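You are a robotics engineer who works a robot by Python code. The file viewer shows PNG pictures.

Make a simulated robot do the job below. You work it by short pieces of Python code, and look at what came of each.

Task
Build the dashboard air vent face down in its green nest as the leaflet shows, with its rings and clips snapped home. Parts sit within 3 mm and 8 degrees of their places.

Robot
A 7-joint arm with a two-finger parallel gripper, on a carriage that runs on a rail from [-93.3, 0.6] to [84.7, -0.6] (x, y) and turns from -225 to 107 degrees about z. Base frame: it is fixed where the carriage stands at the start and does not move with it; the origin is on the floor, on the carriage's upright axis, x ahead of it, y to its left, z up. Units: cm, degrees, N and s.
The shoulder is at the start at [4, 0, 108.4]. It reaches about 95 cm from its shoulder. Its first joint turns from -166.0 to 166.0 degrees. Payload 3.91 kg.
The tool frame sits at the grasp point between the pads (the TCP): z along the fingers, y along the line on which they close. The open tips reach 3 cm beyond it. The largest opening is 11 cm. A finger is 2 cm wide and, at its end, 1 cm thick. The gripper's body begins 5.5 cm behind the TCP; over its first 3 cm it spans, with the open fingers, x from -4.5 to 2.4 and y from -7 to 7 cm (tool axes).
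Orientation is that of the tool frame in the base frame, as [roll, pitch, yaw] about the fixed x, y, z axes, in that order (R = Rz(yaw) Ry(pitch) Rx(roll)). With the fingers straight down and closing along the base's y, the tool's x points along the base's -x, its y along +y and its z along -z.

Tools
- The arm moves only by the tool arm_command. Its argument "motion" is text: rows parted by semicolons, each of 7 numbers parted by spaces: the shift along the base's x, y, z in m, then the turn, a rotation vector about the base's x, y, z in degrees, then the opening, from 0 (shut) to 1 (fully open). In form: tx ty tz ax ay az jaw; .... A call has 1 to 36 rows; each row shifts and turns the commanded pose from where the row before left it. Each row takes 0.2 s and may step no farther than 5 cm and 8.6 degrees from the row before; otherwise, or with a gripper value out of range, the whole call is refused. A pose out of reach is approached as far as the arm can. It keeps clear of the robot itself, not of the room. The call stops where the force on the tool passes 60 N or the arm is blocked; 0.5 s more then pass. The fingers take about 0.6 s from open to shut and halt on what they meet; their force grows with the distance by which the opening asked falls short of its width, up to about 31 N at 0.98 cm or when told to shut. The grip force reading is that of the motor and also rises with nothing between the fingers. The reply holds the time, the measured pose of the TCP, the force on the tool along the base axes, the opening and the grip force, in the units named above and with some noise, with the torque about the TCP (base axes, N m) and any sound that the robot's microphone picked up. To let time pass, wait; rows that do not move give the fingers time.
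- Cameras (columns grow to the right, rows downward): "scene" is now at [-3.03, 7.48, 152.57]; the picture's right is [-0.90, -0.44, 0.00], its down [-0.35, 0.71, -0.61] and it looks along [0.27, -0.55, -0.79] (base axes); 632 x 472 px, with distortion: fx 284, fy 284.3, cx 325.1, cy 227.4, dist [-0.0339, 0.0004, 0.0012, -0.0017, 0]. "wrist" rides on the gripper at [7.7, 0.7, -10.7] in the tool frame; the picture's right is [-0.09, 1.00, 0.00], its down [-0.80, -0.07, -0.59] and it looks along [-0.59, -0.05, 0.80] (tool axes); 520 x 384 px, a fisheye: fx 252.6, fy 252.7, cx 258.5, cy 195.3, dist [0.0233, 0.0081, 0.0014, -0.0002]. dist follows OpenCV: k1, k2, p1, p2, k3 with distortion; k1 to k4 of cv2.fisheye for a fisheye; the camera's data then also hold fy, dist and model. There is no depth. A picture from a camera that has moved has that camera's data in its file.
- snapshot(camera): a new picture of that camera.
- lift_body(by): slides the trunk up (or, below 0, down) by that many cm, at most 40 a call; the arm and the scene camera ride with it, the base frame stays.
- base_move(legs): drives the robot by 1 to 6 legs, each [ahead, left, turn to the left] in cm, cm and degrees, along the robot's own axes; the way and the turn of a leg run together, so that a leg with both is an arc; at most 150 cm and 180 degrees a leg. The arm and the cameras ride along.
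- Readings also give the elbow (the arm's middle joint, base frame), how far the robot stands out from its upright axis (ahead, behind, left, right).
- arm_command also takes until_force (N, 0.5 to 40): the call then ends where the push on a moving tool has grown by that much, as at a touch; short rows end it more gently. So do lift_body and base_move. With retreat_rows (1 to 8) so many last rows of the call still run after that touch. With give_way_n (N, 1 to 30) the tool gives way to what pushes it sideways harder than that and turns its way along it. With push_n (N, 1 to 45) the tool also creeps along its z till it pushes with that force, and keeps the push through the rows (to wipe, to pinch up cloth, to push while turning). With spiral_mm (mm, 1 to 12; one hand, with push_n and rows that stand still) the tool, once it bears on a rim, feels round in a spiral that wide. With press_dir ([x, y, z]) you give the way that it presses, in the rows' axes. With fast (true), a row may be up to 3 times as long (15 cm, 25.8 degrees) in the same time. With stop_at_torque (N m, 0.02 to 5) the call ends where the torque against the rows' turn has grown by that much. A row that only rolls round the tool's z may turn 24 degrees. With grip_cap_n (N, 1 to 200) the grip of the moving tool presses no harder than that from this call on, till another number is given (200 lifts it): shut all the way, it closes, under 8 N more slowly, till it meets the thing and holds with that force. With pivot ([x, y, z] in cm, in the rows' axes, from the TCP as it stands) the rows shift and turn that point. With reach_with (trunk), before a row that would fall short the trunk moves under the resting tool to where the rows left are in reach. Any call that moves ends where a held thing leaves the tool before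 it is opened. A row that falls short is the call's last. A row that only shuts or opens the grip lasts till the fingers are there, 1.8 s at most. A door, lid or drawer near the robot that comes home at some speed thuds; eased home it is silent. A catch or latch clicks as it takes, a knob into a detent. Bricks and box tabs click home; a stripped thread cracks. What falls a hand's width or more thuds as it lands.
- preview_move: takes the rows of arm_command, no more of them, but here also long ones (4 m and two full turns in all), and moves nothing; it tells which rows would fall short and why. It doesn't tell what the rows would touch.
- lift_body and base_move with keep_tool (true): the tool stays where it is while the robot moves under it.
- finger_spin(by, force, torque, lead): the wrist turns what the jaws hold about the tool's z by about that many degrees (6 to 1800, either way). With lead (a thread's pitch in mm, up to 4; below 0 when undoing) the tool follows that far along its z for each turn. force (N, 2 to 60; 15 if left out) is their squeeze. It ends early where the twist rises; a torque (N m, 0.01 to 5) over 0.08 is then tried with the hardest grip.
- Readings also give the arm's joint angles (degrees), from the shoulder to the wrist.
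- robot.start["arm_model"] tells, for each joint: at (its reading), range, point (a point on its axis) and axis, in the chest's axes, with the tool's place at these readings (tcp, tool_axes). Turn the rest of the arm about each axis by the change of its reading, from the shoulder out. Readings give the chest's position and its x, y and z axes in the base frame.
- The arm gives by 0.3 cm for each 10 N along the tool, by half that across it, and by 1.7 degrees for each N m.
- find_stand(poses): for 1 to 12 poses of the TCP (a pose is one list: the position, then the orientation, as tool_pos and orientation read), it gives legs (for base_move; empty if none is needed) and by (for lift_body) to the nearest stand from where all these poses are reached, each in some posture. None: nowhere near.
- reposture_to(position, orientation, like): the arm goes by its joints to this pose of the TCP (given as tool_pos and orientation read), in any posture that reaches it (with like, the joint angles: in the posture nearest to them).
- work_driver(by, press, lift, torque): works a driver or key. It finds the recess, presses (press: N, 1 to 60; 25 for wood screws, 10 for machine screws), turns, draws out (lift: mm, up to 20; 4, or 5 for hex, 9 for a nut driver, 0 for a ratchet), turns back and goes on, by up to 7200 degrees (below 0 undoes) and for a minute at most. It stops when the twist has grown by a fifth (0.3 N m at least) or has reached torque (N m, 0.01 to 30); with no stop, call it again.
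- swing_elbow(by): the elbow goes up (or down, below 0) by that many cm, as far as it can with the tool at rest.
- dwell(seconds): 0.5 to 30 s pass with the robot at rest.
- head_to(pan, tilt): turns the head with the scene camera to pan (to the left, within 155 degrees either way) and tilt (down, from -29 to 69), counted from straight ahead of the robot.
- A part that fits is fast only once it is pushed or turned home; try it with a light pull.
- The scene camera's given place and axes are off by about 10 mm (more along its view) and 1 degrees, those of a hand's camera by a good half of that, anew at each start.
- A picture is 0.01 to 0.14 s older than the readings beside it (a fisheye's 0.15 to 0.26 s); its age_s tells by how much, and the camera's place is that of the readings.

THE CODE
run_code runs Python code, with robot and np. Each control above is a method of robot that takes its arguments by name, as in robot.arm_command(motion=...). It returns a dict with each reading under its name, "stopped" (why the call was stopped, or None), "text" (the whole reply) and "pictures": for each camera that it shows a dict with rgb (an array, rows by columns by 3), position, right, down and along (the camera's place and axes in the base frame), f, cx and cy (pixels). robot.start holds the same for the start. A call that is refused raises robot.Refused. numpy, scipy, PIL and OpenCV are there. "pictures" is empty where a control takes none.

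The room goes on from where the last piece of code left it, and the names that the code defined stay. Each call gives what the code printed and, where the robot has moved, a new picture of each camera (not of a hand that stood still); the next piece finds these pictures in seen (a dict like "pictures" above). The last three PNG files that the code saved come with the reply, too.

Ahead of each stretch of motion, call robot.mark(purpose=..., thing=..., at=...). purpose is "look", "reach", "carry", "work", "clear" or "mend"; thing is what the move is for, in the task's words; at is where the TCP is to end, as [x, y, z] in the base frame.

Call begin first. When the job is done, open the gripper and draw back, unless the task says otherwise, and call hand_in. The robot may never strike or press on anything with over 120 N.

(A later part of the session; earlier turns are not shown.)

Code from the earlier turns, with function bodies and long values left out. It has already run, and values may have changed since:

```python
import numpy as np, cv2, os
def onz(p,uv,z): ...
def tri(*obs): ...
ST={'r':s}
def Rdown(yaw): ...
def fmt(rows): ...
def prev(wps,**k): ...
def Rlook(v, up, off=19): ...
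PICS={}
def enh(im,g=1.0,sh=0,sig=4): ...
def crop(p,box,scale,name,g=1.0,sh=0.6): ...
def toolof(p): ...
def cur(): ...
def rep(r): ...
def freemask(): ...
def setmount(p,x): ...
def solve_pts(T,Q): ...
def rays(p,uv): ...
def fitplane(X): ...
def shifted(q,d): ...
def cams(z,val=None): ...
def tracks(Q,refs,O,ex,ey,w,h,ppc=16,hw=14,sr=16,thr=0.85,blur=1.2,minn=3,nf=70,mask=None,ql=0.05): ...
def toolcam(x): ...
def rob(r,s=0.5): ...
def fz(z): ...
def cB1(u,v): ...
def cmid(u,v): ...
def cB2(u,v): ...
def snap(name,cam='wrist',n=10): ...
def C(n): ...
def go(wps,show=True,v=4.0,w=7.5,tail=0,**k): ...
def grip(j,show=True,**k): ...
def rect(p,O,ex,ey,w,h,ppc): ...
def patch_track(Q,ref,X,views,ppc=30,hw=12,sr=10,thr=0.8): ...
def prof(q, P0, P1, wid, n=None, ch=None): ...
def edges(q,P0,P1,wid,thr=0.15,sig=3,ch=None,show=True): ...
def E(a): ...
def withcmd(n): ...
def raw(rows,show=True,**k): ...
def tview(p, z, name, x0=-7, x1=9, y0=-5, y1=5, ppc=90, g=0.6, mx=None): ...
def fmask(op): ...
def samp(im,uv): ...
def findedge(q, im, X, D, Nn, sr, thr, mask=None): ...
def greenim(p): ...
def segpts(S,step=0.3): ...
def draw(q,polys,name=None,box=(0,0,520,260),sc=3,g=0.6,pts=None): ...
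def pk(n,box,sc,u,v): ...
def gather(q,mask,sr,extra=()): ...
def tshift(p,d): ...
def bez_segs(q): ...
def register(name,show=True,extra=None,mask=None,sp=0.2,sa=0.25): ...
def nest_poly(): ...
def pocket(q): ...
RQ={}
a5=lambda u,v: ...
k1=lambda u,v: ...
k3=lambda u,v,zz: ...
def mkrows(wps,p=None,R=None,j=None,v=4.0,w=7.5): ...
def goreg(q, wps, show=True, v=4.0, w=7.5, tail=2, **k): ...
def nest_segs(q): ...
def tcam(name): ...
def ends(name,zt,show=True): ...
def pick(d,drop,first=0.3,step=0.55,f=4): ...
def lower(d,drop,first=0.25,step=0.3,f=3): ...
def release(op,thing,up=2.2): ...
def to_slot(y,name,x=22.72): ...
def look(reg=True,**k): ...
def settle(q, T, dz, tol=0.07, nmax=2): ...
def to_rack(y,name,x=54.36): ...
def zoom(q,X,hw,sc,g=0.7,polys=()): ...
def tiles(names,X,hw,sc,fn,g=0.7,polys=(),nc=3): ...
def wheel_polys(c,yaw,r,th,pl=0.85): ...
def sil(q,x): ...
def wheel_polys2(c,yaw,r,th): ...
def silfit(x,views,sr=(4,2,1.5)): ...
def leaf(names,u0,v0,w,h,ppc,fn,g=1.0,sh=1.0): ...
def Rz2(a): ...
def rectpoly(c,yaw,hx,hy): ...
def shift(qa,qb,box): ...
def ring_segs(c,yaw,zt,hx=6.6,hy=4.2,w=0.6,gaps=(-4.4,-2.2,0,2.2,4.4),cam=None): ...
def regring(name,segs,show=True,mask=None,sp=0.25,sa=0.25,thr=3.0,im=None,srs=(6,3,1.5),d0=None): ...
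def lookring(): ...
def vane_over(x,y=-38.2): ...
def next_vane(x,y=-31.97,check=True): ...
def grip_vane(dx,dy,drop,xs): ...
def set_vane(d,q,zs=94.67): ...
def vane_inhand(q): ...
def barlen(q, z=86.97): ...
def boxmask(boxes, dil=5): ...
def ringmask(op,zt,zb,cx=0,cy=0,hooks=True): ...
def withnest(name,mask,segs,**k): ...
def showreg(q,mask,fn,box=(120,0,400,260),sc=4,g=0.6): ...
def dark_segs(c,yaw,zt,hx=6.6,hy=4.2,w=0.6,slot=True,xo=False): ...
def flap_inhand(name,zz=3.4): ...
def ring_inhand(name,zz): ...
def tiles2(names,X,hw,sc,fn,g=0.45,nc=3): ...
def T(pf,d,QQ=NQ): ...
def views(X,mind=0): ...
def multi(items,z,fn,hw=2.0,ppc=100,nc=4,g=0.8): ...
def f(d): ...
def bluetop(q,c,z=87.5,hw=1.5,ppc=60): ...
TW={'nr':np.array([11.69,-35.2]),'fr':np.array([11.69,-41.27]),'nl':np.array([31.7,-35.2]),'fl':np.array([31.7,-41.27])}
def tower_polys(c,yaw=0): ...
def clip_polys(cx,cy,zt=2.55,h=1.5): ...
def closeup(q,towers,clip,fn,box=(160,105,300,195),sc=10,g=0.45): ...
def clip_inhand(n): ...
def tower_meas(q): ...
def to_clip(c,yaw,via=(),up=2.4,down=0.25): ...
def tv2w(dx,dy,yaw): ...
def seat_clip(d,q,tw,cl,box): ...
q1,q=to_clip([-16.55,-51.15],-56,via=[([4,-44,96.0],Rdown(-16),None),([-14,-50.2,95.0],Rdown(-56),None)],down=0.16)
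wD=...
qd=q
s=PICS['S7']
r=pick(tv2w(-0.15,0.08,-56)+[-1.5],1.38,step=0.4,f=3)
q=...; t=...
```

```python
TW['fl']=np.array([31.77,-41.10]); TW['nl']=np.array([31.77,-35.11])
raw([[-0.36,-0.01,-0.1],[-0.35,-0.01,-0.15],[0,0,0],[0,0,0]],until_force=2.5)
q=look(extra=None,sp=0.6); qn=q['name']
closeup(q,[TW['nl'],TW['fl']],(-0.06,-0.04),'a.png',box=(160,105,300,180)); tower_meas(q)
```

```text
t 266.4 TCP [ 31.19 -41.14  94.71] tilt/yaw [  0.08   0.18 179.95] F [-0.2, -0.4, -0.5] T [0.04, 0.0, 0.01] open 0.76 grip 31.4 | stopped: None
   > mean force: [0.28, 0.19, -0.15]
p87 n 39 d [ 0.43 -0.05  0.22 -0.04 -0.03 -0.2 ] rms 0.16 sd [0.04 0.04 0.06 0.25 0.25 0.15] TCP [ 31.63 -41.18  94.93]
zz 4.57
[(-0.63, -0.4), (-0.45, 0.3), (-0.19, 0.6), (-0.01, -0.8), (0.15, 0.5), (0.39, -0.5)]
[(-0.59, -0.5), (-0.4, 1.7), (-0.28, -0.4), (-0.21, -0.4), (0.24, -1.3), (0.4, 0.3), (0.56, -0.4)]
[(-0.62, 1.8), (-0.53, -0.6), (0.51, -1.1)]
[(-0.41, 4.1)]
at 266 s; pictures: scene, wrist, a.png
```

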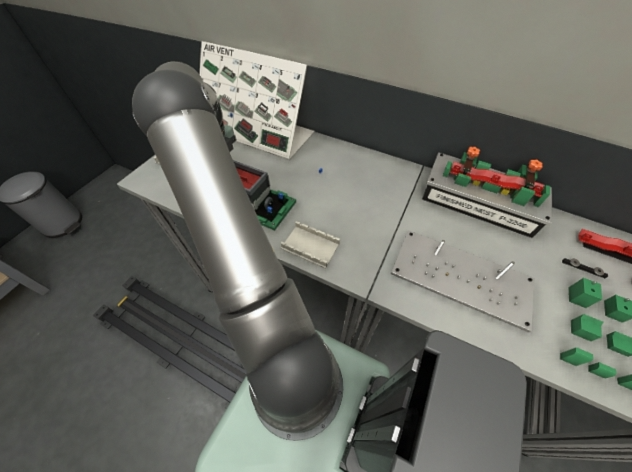

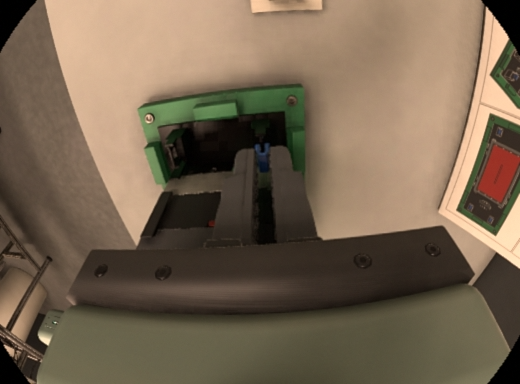

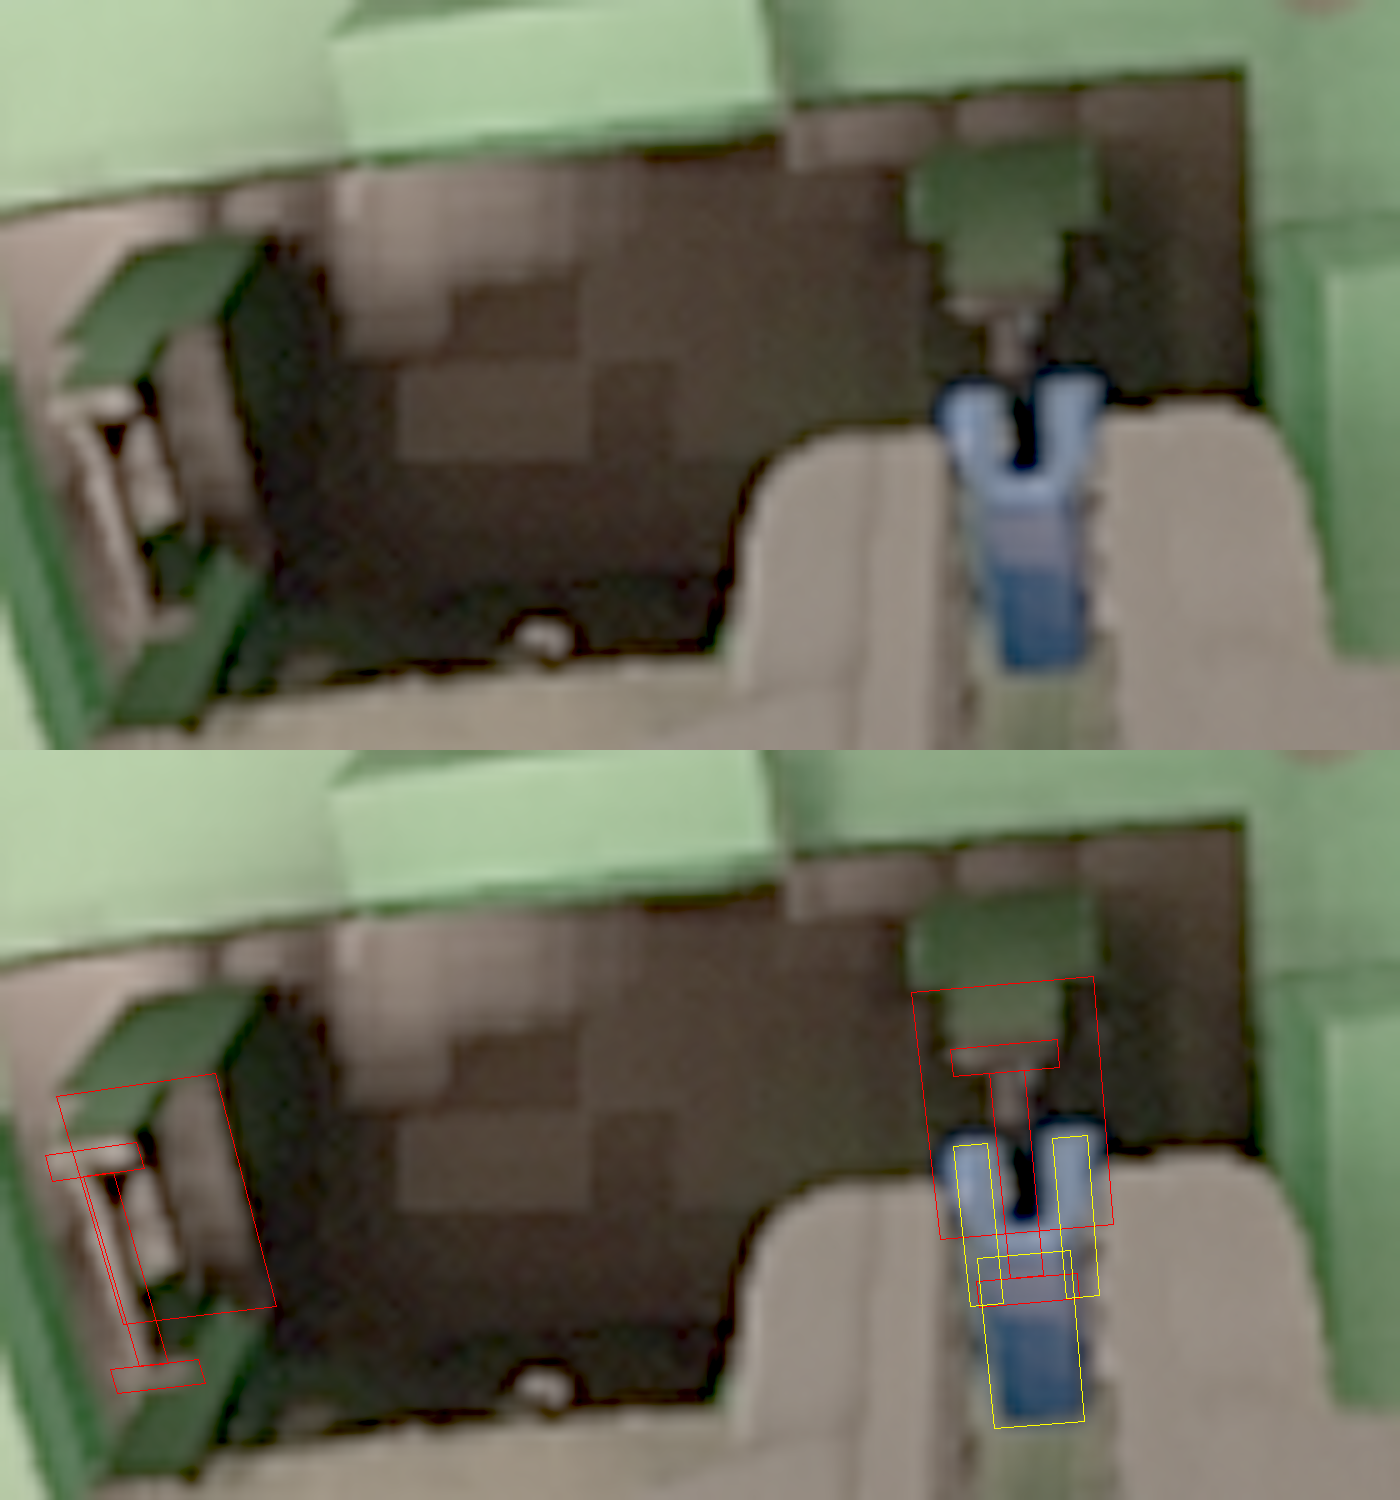

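```python
def seat_clip(d,q,tw,cl,box):
    r=lower(d,q['tcp'][2]-93.1,first=0.15,step=0.22,f=5); snapped='snap' in r['text']
    q=look(extra=None,sp=0.6)
    if q['tcp'][2]>94.0:
        print('stopped high'); closeup(q,tw,cl,'a.png',box=box); return q,False
    t,R=cur(); robot.mark(purpose='work',thing='clip',at=list(t-[0,0,0.4]))
    r=raw([[0,0,0]]*5,push_n=18); snapped|='snap' in r['text']
    q=look(extra=None,sp=0.6); clip_inhand(q['name']); closeup(q,tw,cl,'a.png',box=box)
    if not snapped: print('no snap'); return q,False
    r=raw([[0,0,0.3]]*3+[[0,0,0]]*3)
    q=look(extra=None,sp=0.6); closeup(q,tw,cl,'b.png',box=box); return q,True
q,ok=seat_clip([0.07,0.04],q,[TW['nl'],TW['fl']],(-0.06,-0.04),(150,112,300,187)); print(ok)
```

```text
t 269.1 TCP [ 31.15 -41.19  93.48] tilt/yaw [  0.08   0.13 179.94] F [-0.8, -0.1, -2.3] T [0.0, -0.01, -0.01] open 0.76 grip 30.4 | stopped: None
   > mean force: [0.21, -0.1, -2.28]
   > a touch in row 9; it went on from row 10
   > heard: snap
p88 n 13 d [ 0.    0.03  0.16  0.   -0.01  0.01] rms 0.20 sd [0.6  0.04 0.06 0.25 0.24 0.23] TCP [ 31.15 -41.15  93.64]
t 270.4 TCP [ 31.16 -41.09  93.17] tilt/yaw [  0.18   0.41 179.99] F [-3.0, 2.4, 15.1] T [0.07, 0.06, 0.01] open 0.76 grip 31.0 | stopped: None
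   > mean force: [-1.46, 2.29, 11.85]
p89 n 14 d [-0.   -0.08  0.12  0.   -0.03  0.05] rms 0.13 sd [0.6  0.04 0.06 0.25 0.24 0.22] TCP [ 31.16 -41.17  93.29]
[(-0.53, 0.9), (-0.34, -0.6), (0.21, 0.5), (0.41, -0.8)]
[(-0.12, 0.7), (-0.07, 0.8)]
[(-0.55, 4.1), (0.78, -1.4)]
t 271.7 TCP [ 31.28 -41.12  93.26] tilt/yaw [  0.04   0.25 179.98] F [0.3, -0.3, -0.8] T [-0.02, 0.0, 0.01] open 0.76 grip 30.8 | stopped: None
   > mean force: [-0.38, 0.28, -0.9]
p90 n 40 d [ 0.51 -0.05  0.03 -0.05 -0.03 -0.19] rms 0.14 sd [0.03 0.04 0.05 0.24 0.24 0.14] TCP [ 31.78 -41.17  93.29]
True
at 272 s; pictures: scene, wrist, a.png, b.png
```

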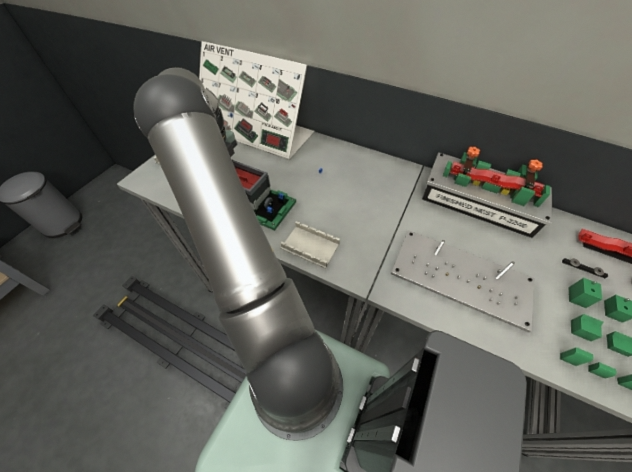

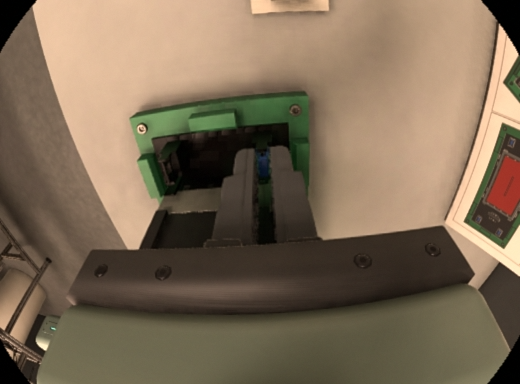

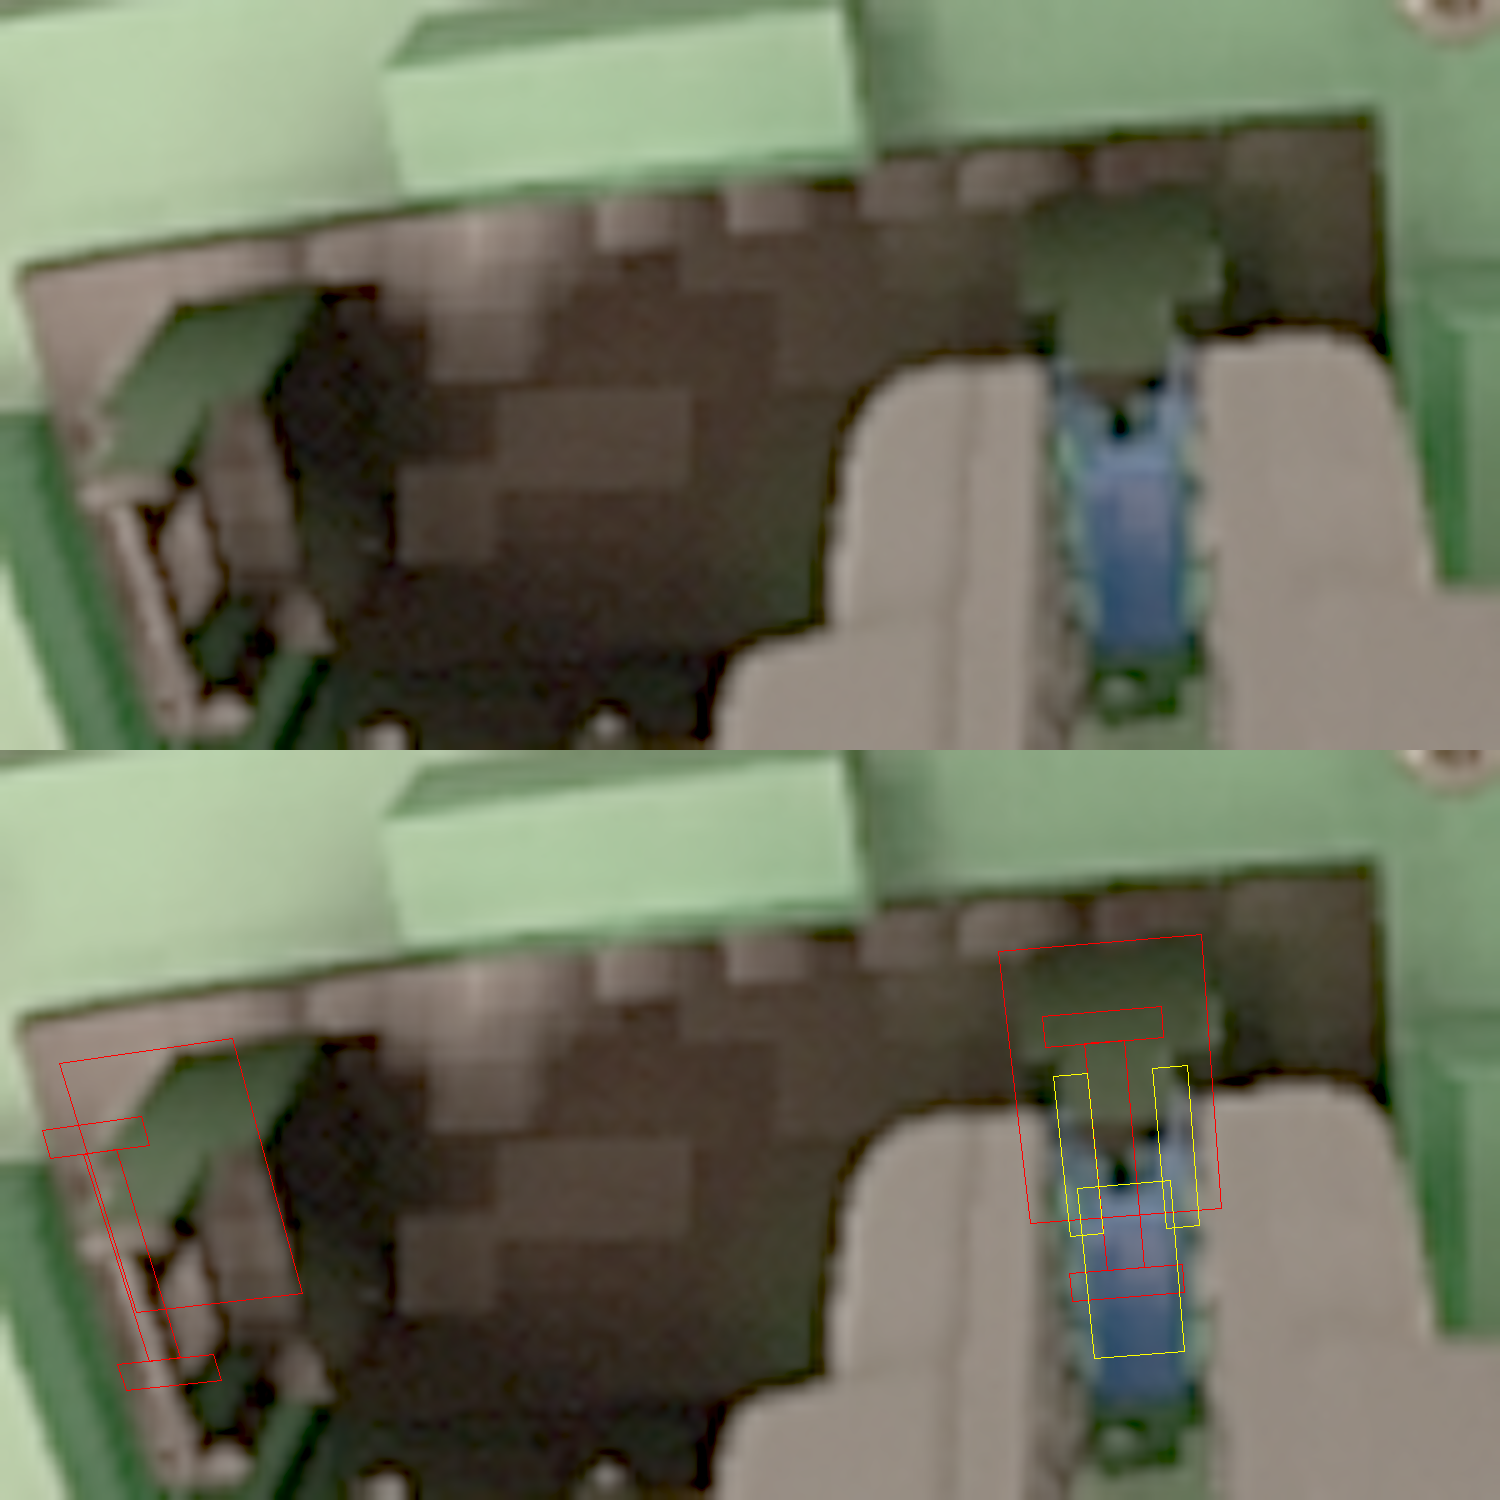

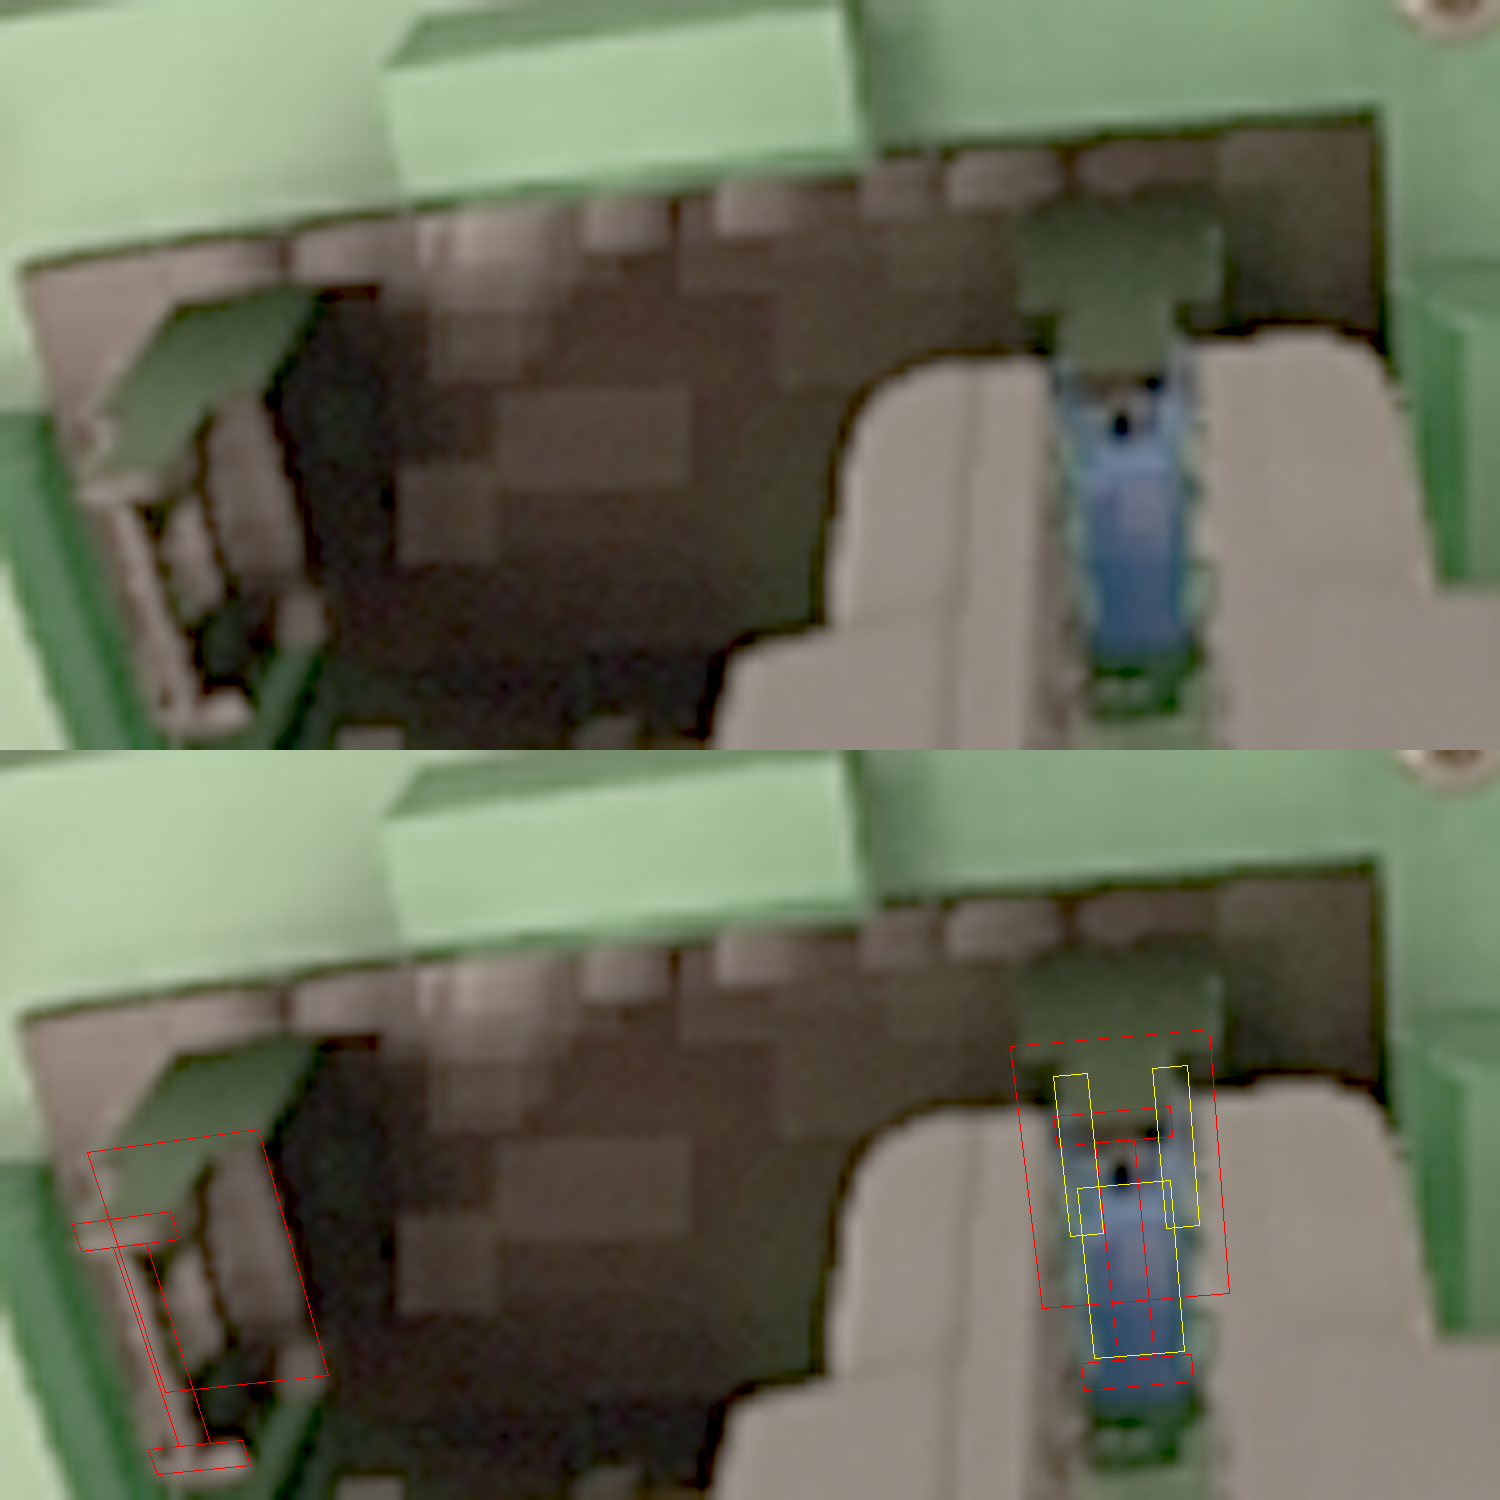

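```python
for n_ in ('p78','p83','p75'): print(bluetop(RQ[n_],(8.15,-59.5),z=87.55))
release(1.7,'clip',up=2.4)
t,R=cur(); go([(t+[0,0,2.4],None,None,1.2)],tail=2,show=False)
def lookL():
    q=look(reg=False); n=q['name']; p0=PICS[n]; PICS[n]=tshift(p0,np.array([0.48,-0.03,0.1,0,0,-0.15])); 
    q=register(n); PICS[n]=p0; q['name']=n; RQ[n]=q; ST['q']=q; return q
q1=lookL(); closeup(q1,[TW['nl'],TW['fl']],None,'a.png',box=(160,105,300,180))
CB=[7.9,-59.55]
robot.mark(purpose='reach',thing='clip',at=[CB[0],CB[1],90.0])
go([([31.2,-46.5,97.0],Rdown(-172),None,3.0),([11,-58,95.5],Rdown(-100),None),([CB[0],CB[1],93.0],Rdown(-98),None),([CB[0],CB[1],91.3],None,None,0.65)],tail=2,w=8.3)
q=look(reg=False); zz=q['tcp'][2]-87.5
qt=tview(PICS[q['name']],zz,'b.png',x0=-3,x1=4,y0=-2.5,y1=2.5,ppc=200,g=0.8); print(zz,ST['r']['joint angles'])
```

```text
[  8.15 -59.51  87.55]
[  8.15 -59.44  87.55]
[  8.09 -59.42  87.55]
p91 n 41 d [ 0.23  0.04  0.04 -0.01 -0.1  -0.07] rms 0.18 sd [0.04 0.05 0.06 0.24 0.24 0.15] TCP [ 31.8  -41.13  95.66]
t 277.1 TCP [  8.1  -59.41  91.32] tilt/yaw [ -0.03   0.01 -98.32] F [0.9, -0.1, -0.2] T [0.01, -0.03, 0.01] open 1.67 grip 0.0 | stopped: None
   > mean force: [-0.18, -0.06, 0.44]
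3.8183531177477903 [67.9, 53.0, 2.1, 69.9, -2.1, 57.1, 32.9]
at 277 s; pictures: scene, wrist, a.png, b.png
```

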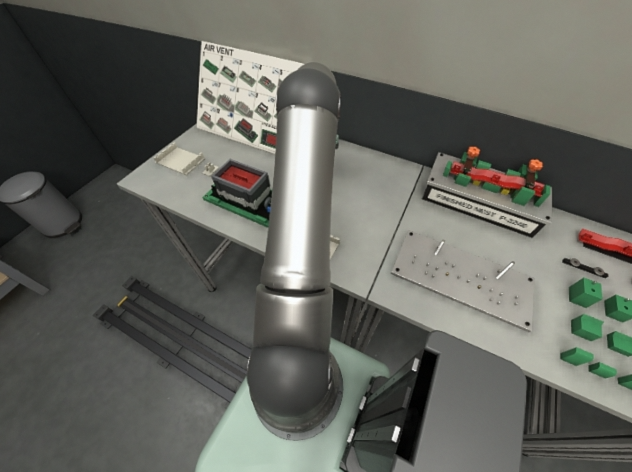

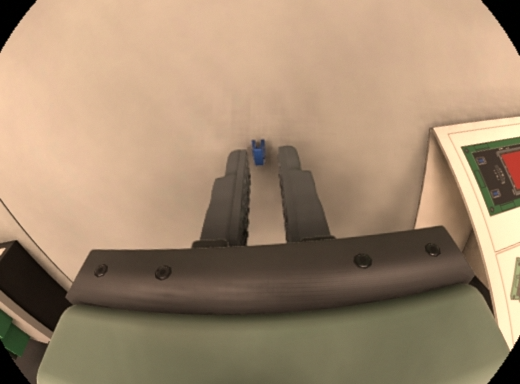

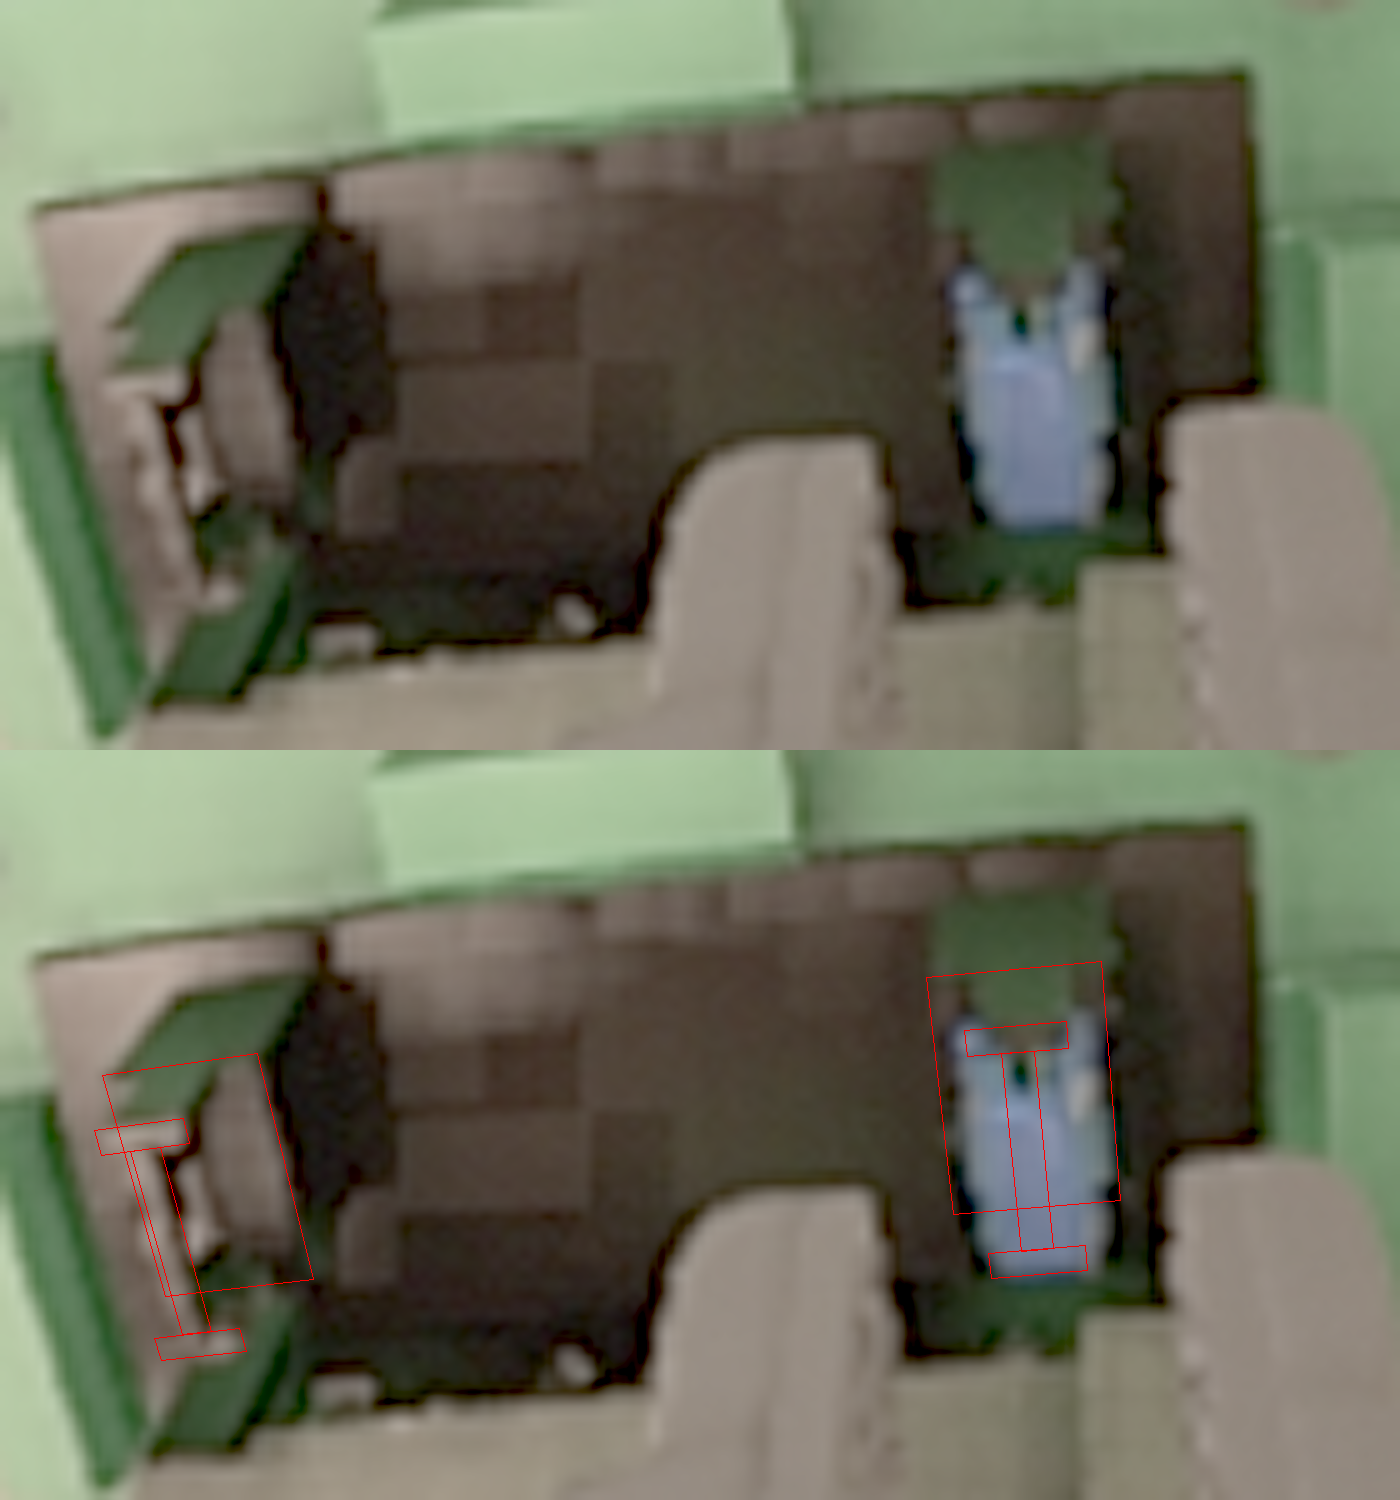

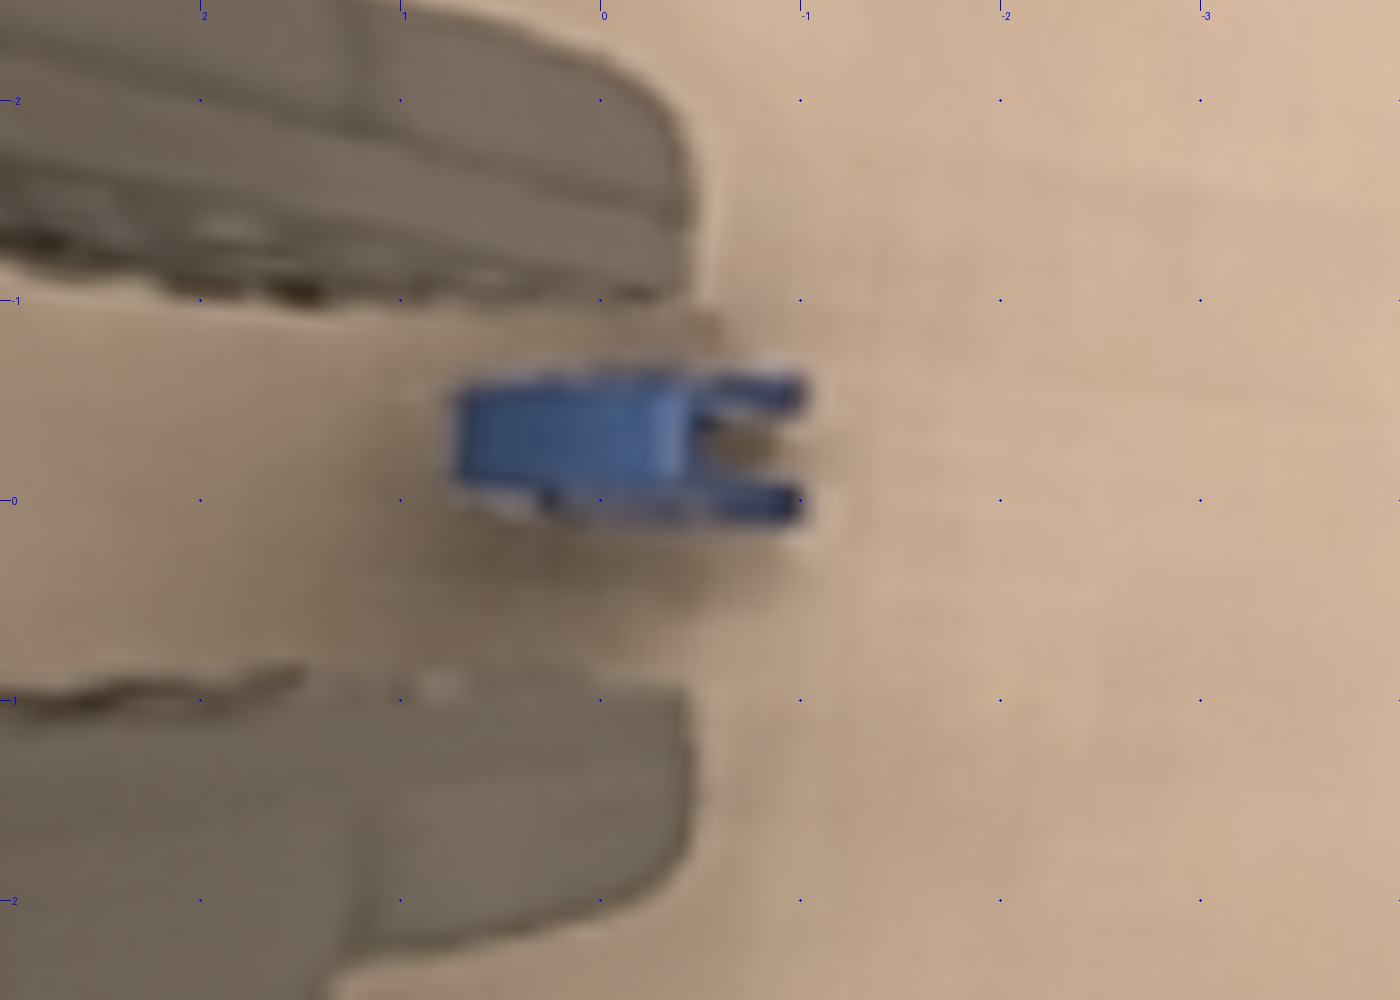

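```python
r=pick(tv2w(0.16,-0.27,-98)+[0.7],1.38,step=0.4,f=3)
if r and 0.6<r['opening']<0.85:
    q=look(reg=False); clip_inhand(q['name'])
    qt=tview(PICS[q['name']],2.55,'b.png',x0=-3,x1=4,y0=-2.5,y1=2.5,ppc=200,g=0.8)
    robot.mark(purpose='carry',thing='clip',at=[31.75,-35.1,93.4])
    t,R=cur()
    go([(t+[0,0,2.0],None,None,2.0),([12,-55.5,98.5],Rdown(-113),None),([19,-47.5,102.0],Rdown(-140),None),([30,-36.5,102.0],Rdown(-178),None),([31.4,-35.15,100.8],Rdown(-180),None),([31.2,-35.15,96.6],None,None),([31.2,-35.15,94.85],None,None,0.55)],tail=2,w=8.3)
    q=lookL(); qn=q['name']; print(ST['r']['joint angles'])
    closeup(q,[TW['nl'],TW['fl']],(0.05,-0.04),'a.png',box=(225,105,365,180)); tower_meas(q); clip_inhand(qn)
```

```text
t 278.3 TCP [  7.76 -59.65  89.95] tilt/yaw [ -0.03  -0.   -97.51] F [0.3, 0.2, -0.6] T [-0.06, 0.0, -0.04] open 1.67 grip 0.0 | stopped: None
t 278.9 TCP [  7.75 -59.65  89.95] tilt/yaw [ -0.03  -0.01 -97.52] F [-0.4, -0.2, -0.1] T [-0.03, -0.03, 0.0] open 0.75 grip 30.7 | stopped: None
   > mean force: [0.29, 0.02, 0.0]
[(-0.45, 2.7), (-0.22, -2.5), (0.15, 2.5), (0.4, -2.9)]
[(-0.54, 2.6), (-0.49, 2.7)]
[(-0.68, 2.9), (-0.48, -1.4), (-0.43, -1.5)]
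t 283.4 TCP [ 31.23 -35.25  94.78] tilt/yaw [   0.21   -0.04 -179.68] F [0.1, 0.0, 0.3] T [0.0, 0.04, 0.01] open 0.75 grip 30.7 | stopped: None
   > mean force: [0.03, 0.17, 0.09]
p94 n 41 d [ 0.07  0.09  0.08 -0.01 -0.02 -0.06] rms 0.12 sd [0.04 0.04 0.05 0.24 0.24 0.15] TCP [ 31.78 -35.2   94.96]
[27.4, 44.1, -13.1, 82.6, 11.1, 54.5, 136.4]
zz 4.60
[(-0.66, -5.1), (-0.19, -1.3)]
[(-0.65, -2.7), (-0.37, -1.5), (0.24, -1.7), (0.47, -0.8)]
[(-0.55, -3.4)]
[(-1.23, 0.7), (-1.04, 0.8), (-0.91, -1.6), (-0.82, 0.8), (-0.68, -1.1), (-0.31, 3.3)]
[(-0.47, 3.0), (-0.22, -2.0), (0.1, 1.4), (0.4, -2.0)]
[(-0.54, 2.2), (-0.49, 2.1)]
[(-0.72, 5.9), (-0.55, -3.0)]
at 283 s; pictures: scene, wrist, b.png, a.png
```

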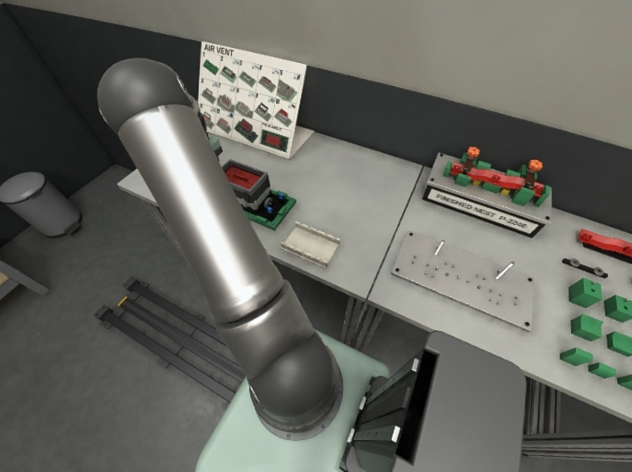

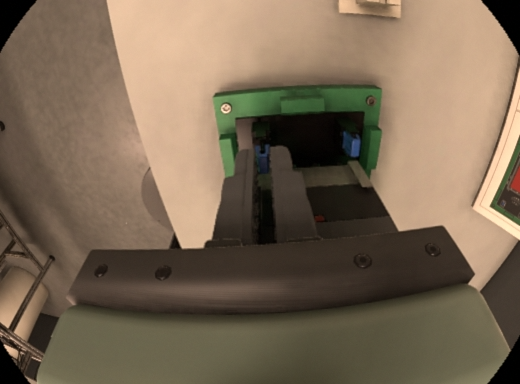

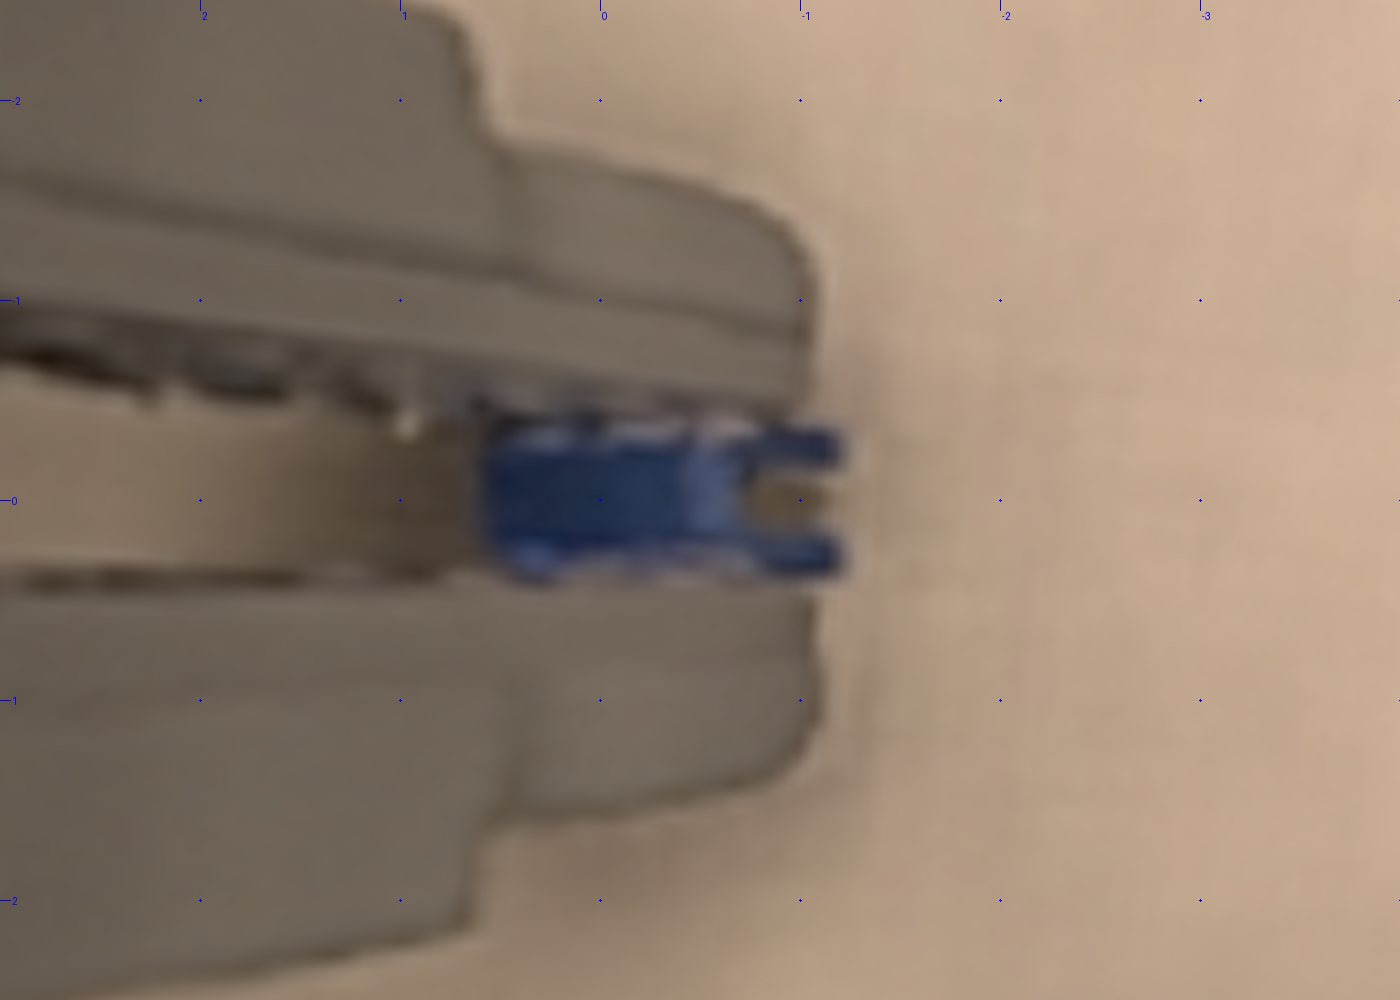

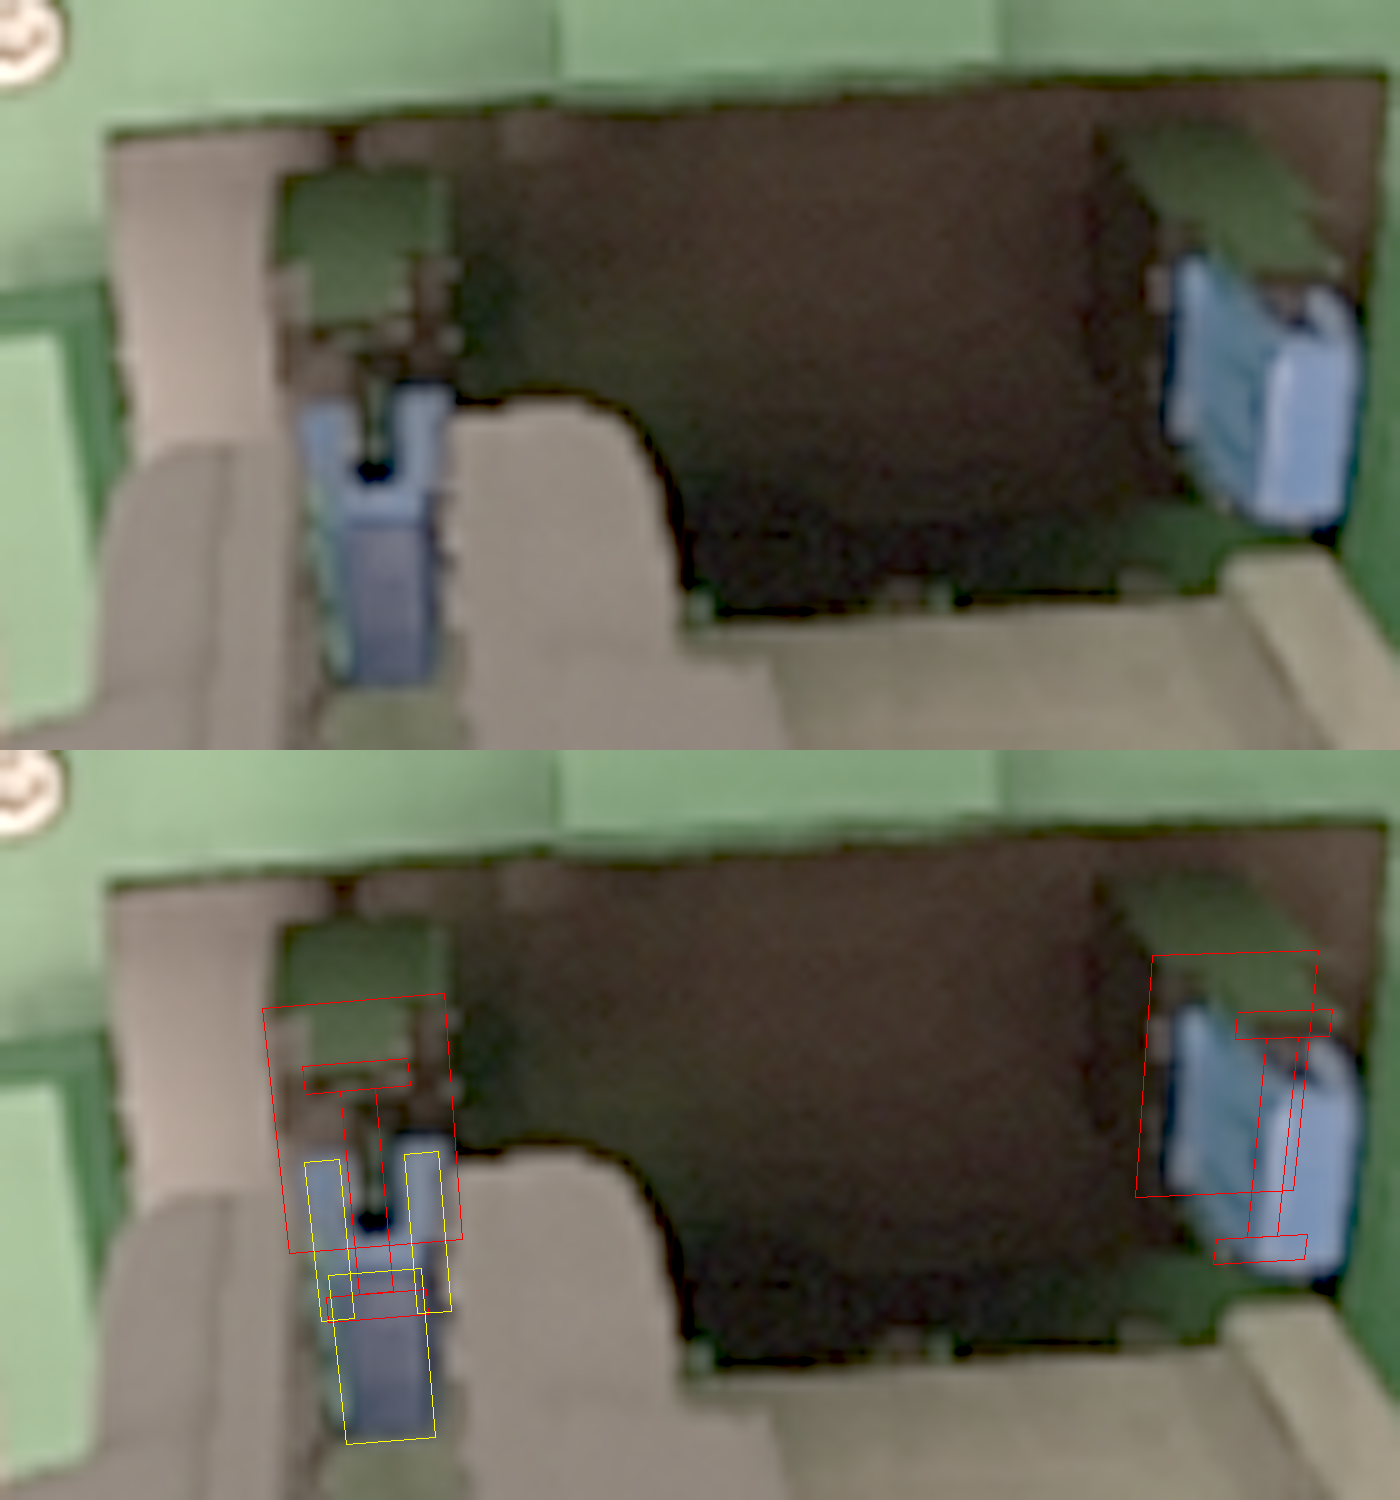

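```python
def seat_clipL(d,q,tw,cl,box):
    r=lower(d,q['tcp'][2]-93.1,first=0.15,step=0.22,f=5); snapped='snap' in r['text']
    q=lookL()
    if q['tcp'][2]>94.0:
        print('stopped high'); closeup(q,tw,cl,'a.png',box=box); return q,False
    t,R=cur(); robot.mark(purpose='work',thing='clip',at=list(t-[0,0,0.4]))
    r=raw([[0,0,0]]*5,push_n=18); snapped|='snap' in r['text']
    q=lookL(); clip_inhand(q['name']); closeup(q,tw,cl,'a.png',box=box)
    if not snapped: print('no snap'); return q,False
    r=raw([[0,0,0.34]]*3+[[0,0,0]]*3)
    q=lookL(); closeup(q,tw,cl,'b.png',box=box); return q,True
q,ok=seat_clipL([0.02,0.04],q,[TW['nl'],TW['fl']],(0.03,-0.04),(225,110,375,185)); print(ok)
```

```text
t 286.1 TCP [ 31.23 -35.12  93.61] tilt/yaw [   0.08   -0.1  -179.82] F [-0.1, 1.1, -1.1] T [0.01, -0.04, 0.03] open 0.75 grip 30.9 | stopped: None
   > mean force: [0.83, 0.25, -1.07]
   > a touch in row 10; it went on from row 11
   > heard: snap
p95 n 41 d [ 0.1   0.01 -0.1   0.02 -0.02  0.01] rms 0.09 sd [0.04 0.04 0.05 0.24 0.24 0.14] TCP [ 31.81 -35.14  93.61]
t 287.3 TCP [ 31.22 -35.14  93.31] tilt/yaw [   0.28    0.17 -179.68] F [-1.6, 2.5, 13.5] T [0.12, 0.05, 0.03] open 0.75 grip 30.8 | stopped: None
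   > mean force: [-1.34, 1.73, 11.95]
p96 n 41 d [ 0.11  0.03 -0.08  0.01 -0.02 -0.05] rms 0.10 sd [0.03 0.04 0.05 0.24 0.24 0.14] TCP [ 31.81 -35.13  93.33]
[(-0.53, 1.5), (-0.34, -1.0), (0.22, 0.6), (0.41, -0.9)]
[(-0.34, 0.8), (-0.29, 0.7)]
[(-0.86, 1.4), (-0.54, 2.8), (-0.5, 2.8), (-0.29, -1.5), (0.79, -1.2)]
t 288.6 TCP [ 31.32 -35.16  93.23] tilt/yaw [   0.15    0.18 -179.79] F [2.1, 0.4, -1.7] T [0.0, -0.12, -0.02] open 0.75 grip 31.5 | stopped: None
   > mean force: [2.2, 0.69, -1.86]
p97 n 41 d [ 0.02  0.01  0.02  0.   -0.    0.03] rms 0.07 sd [0.03 0.04 0.05 0.24 0.24 0.14] TCP [ 31.82 -35.18  93.36]
True
at 289 s; pictures: scene, wrist, a.png, b.png
```

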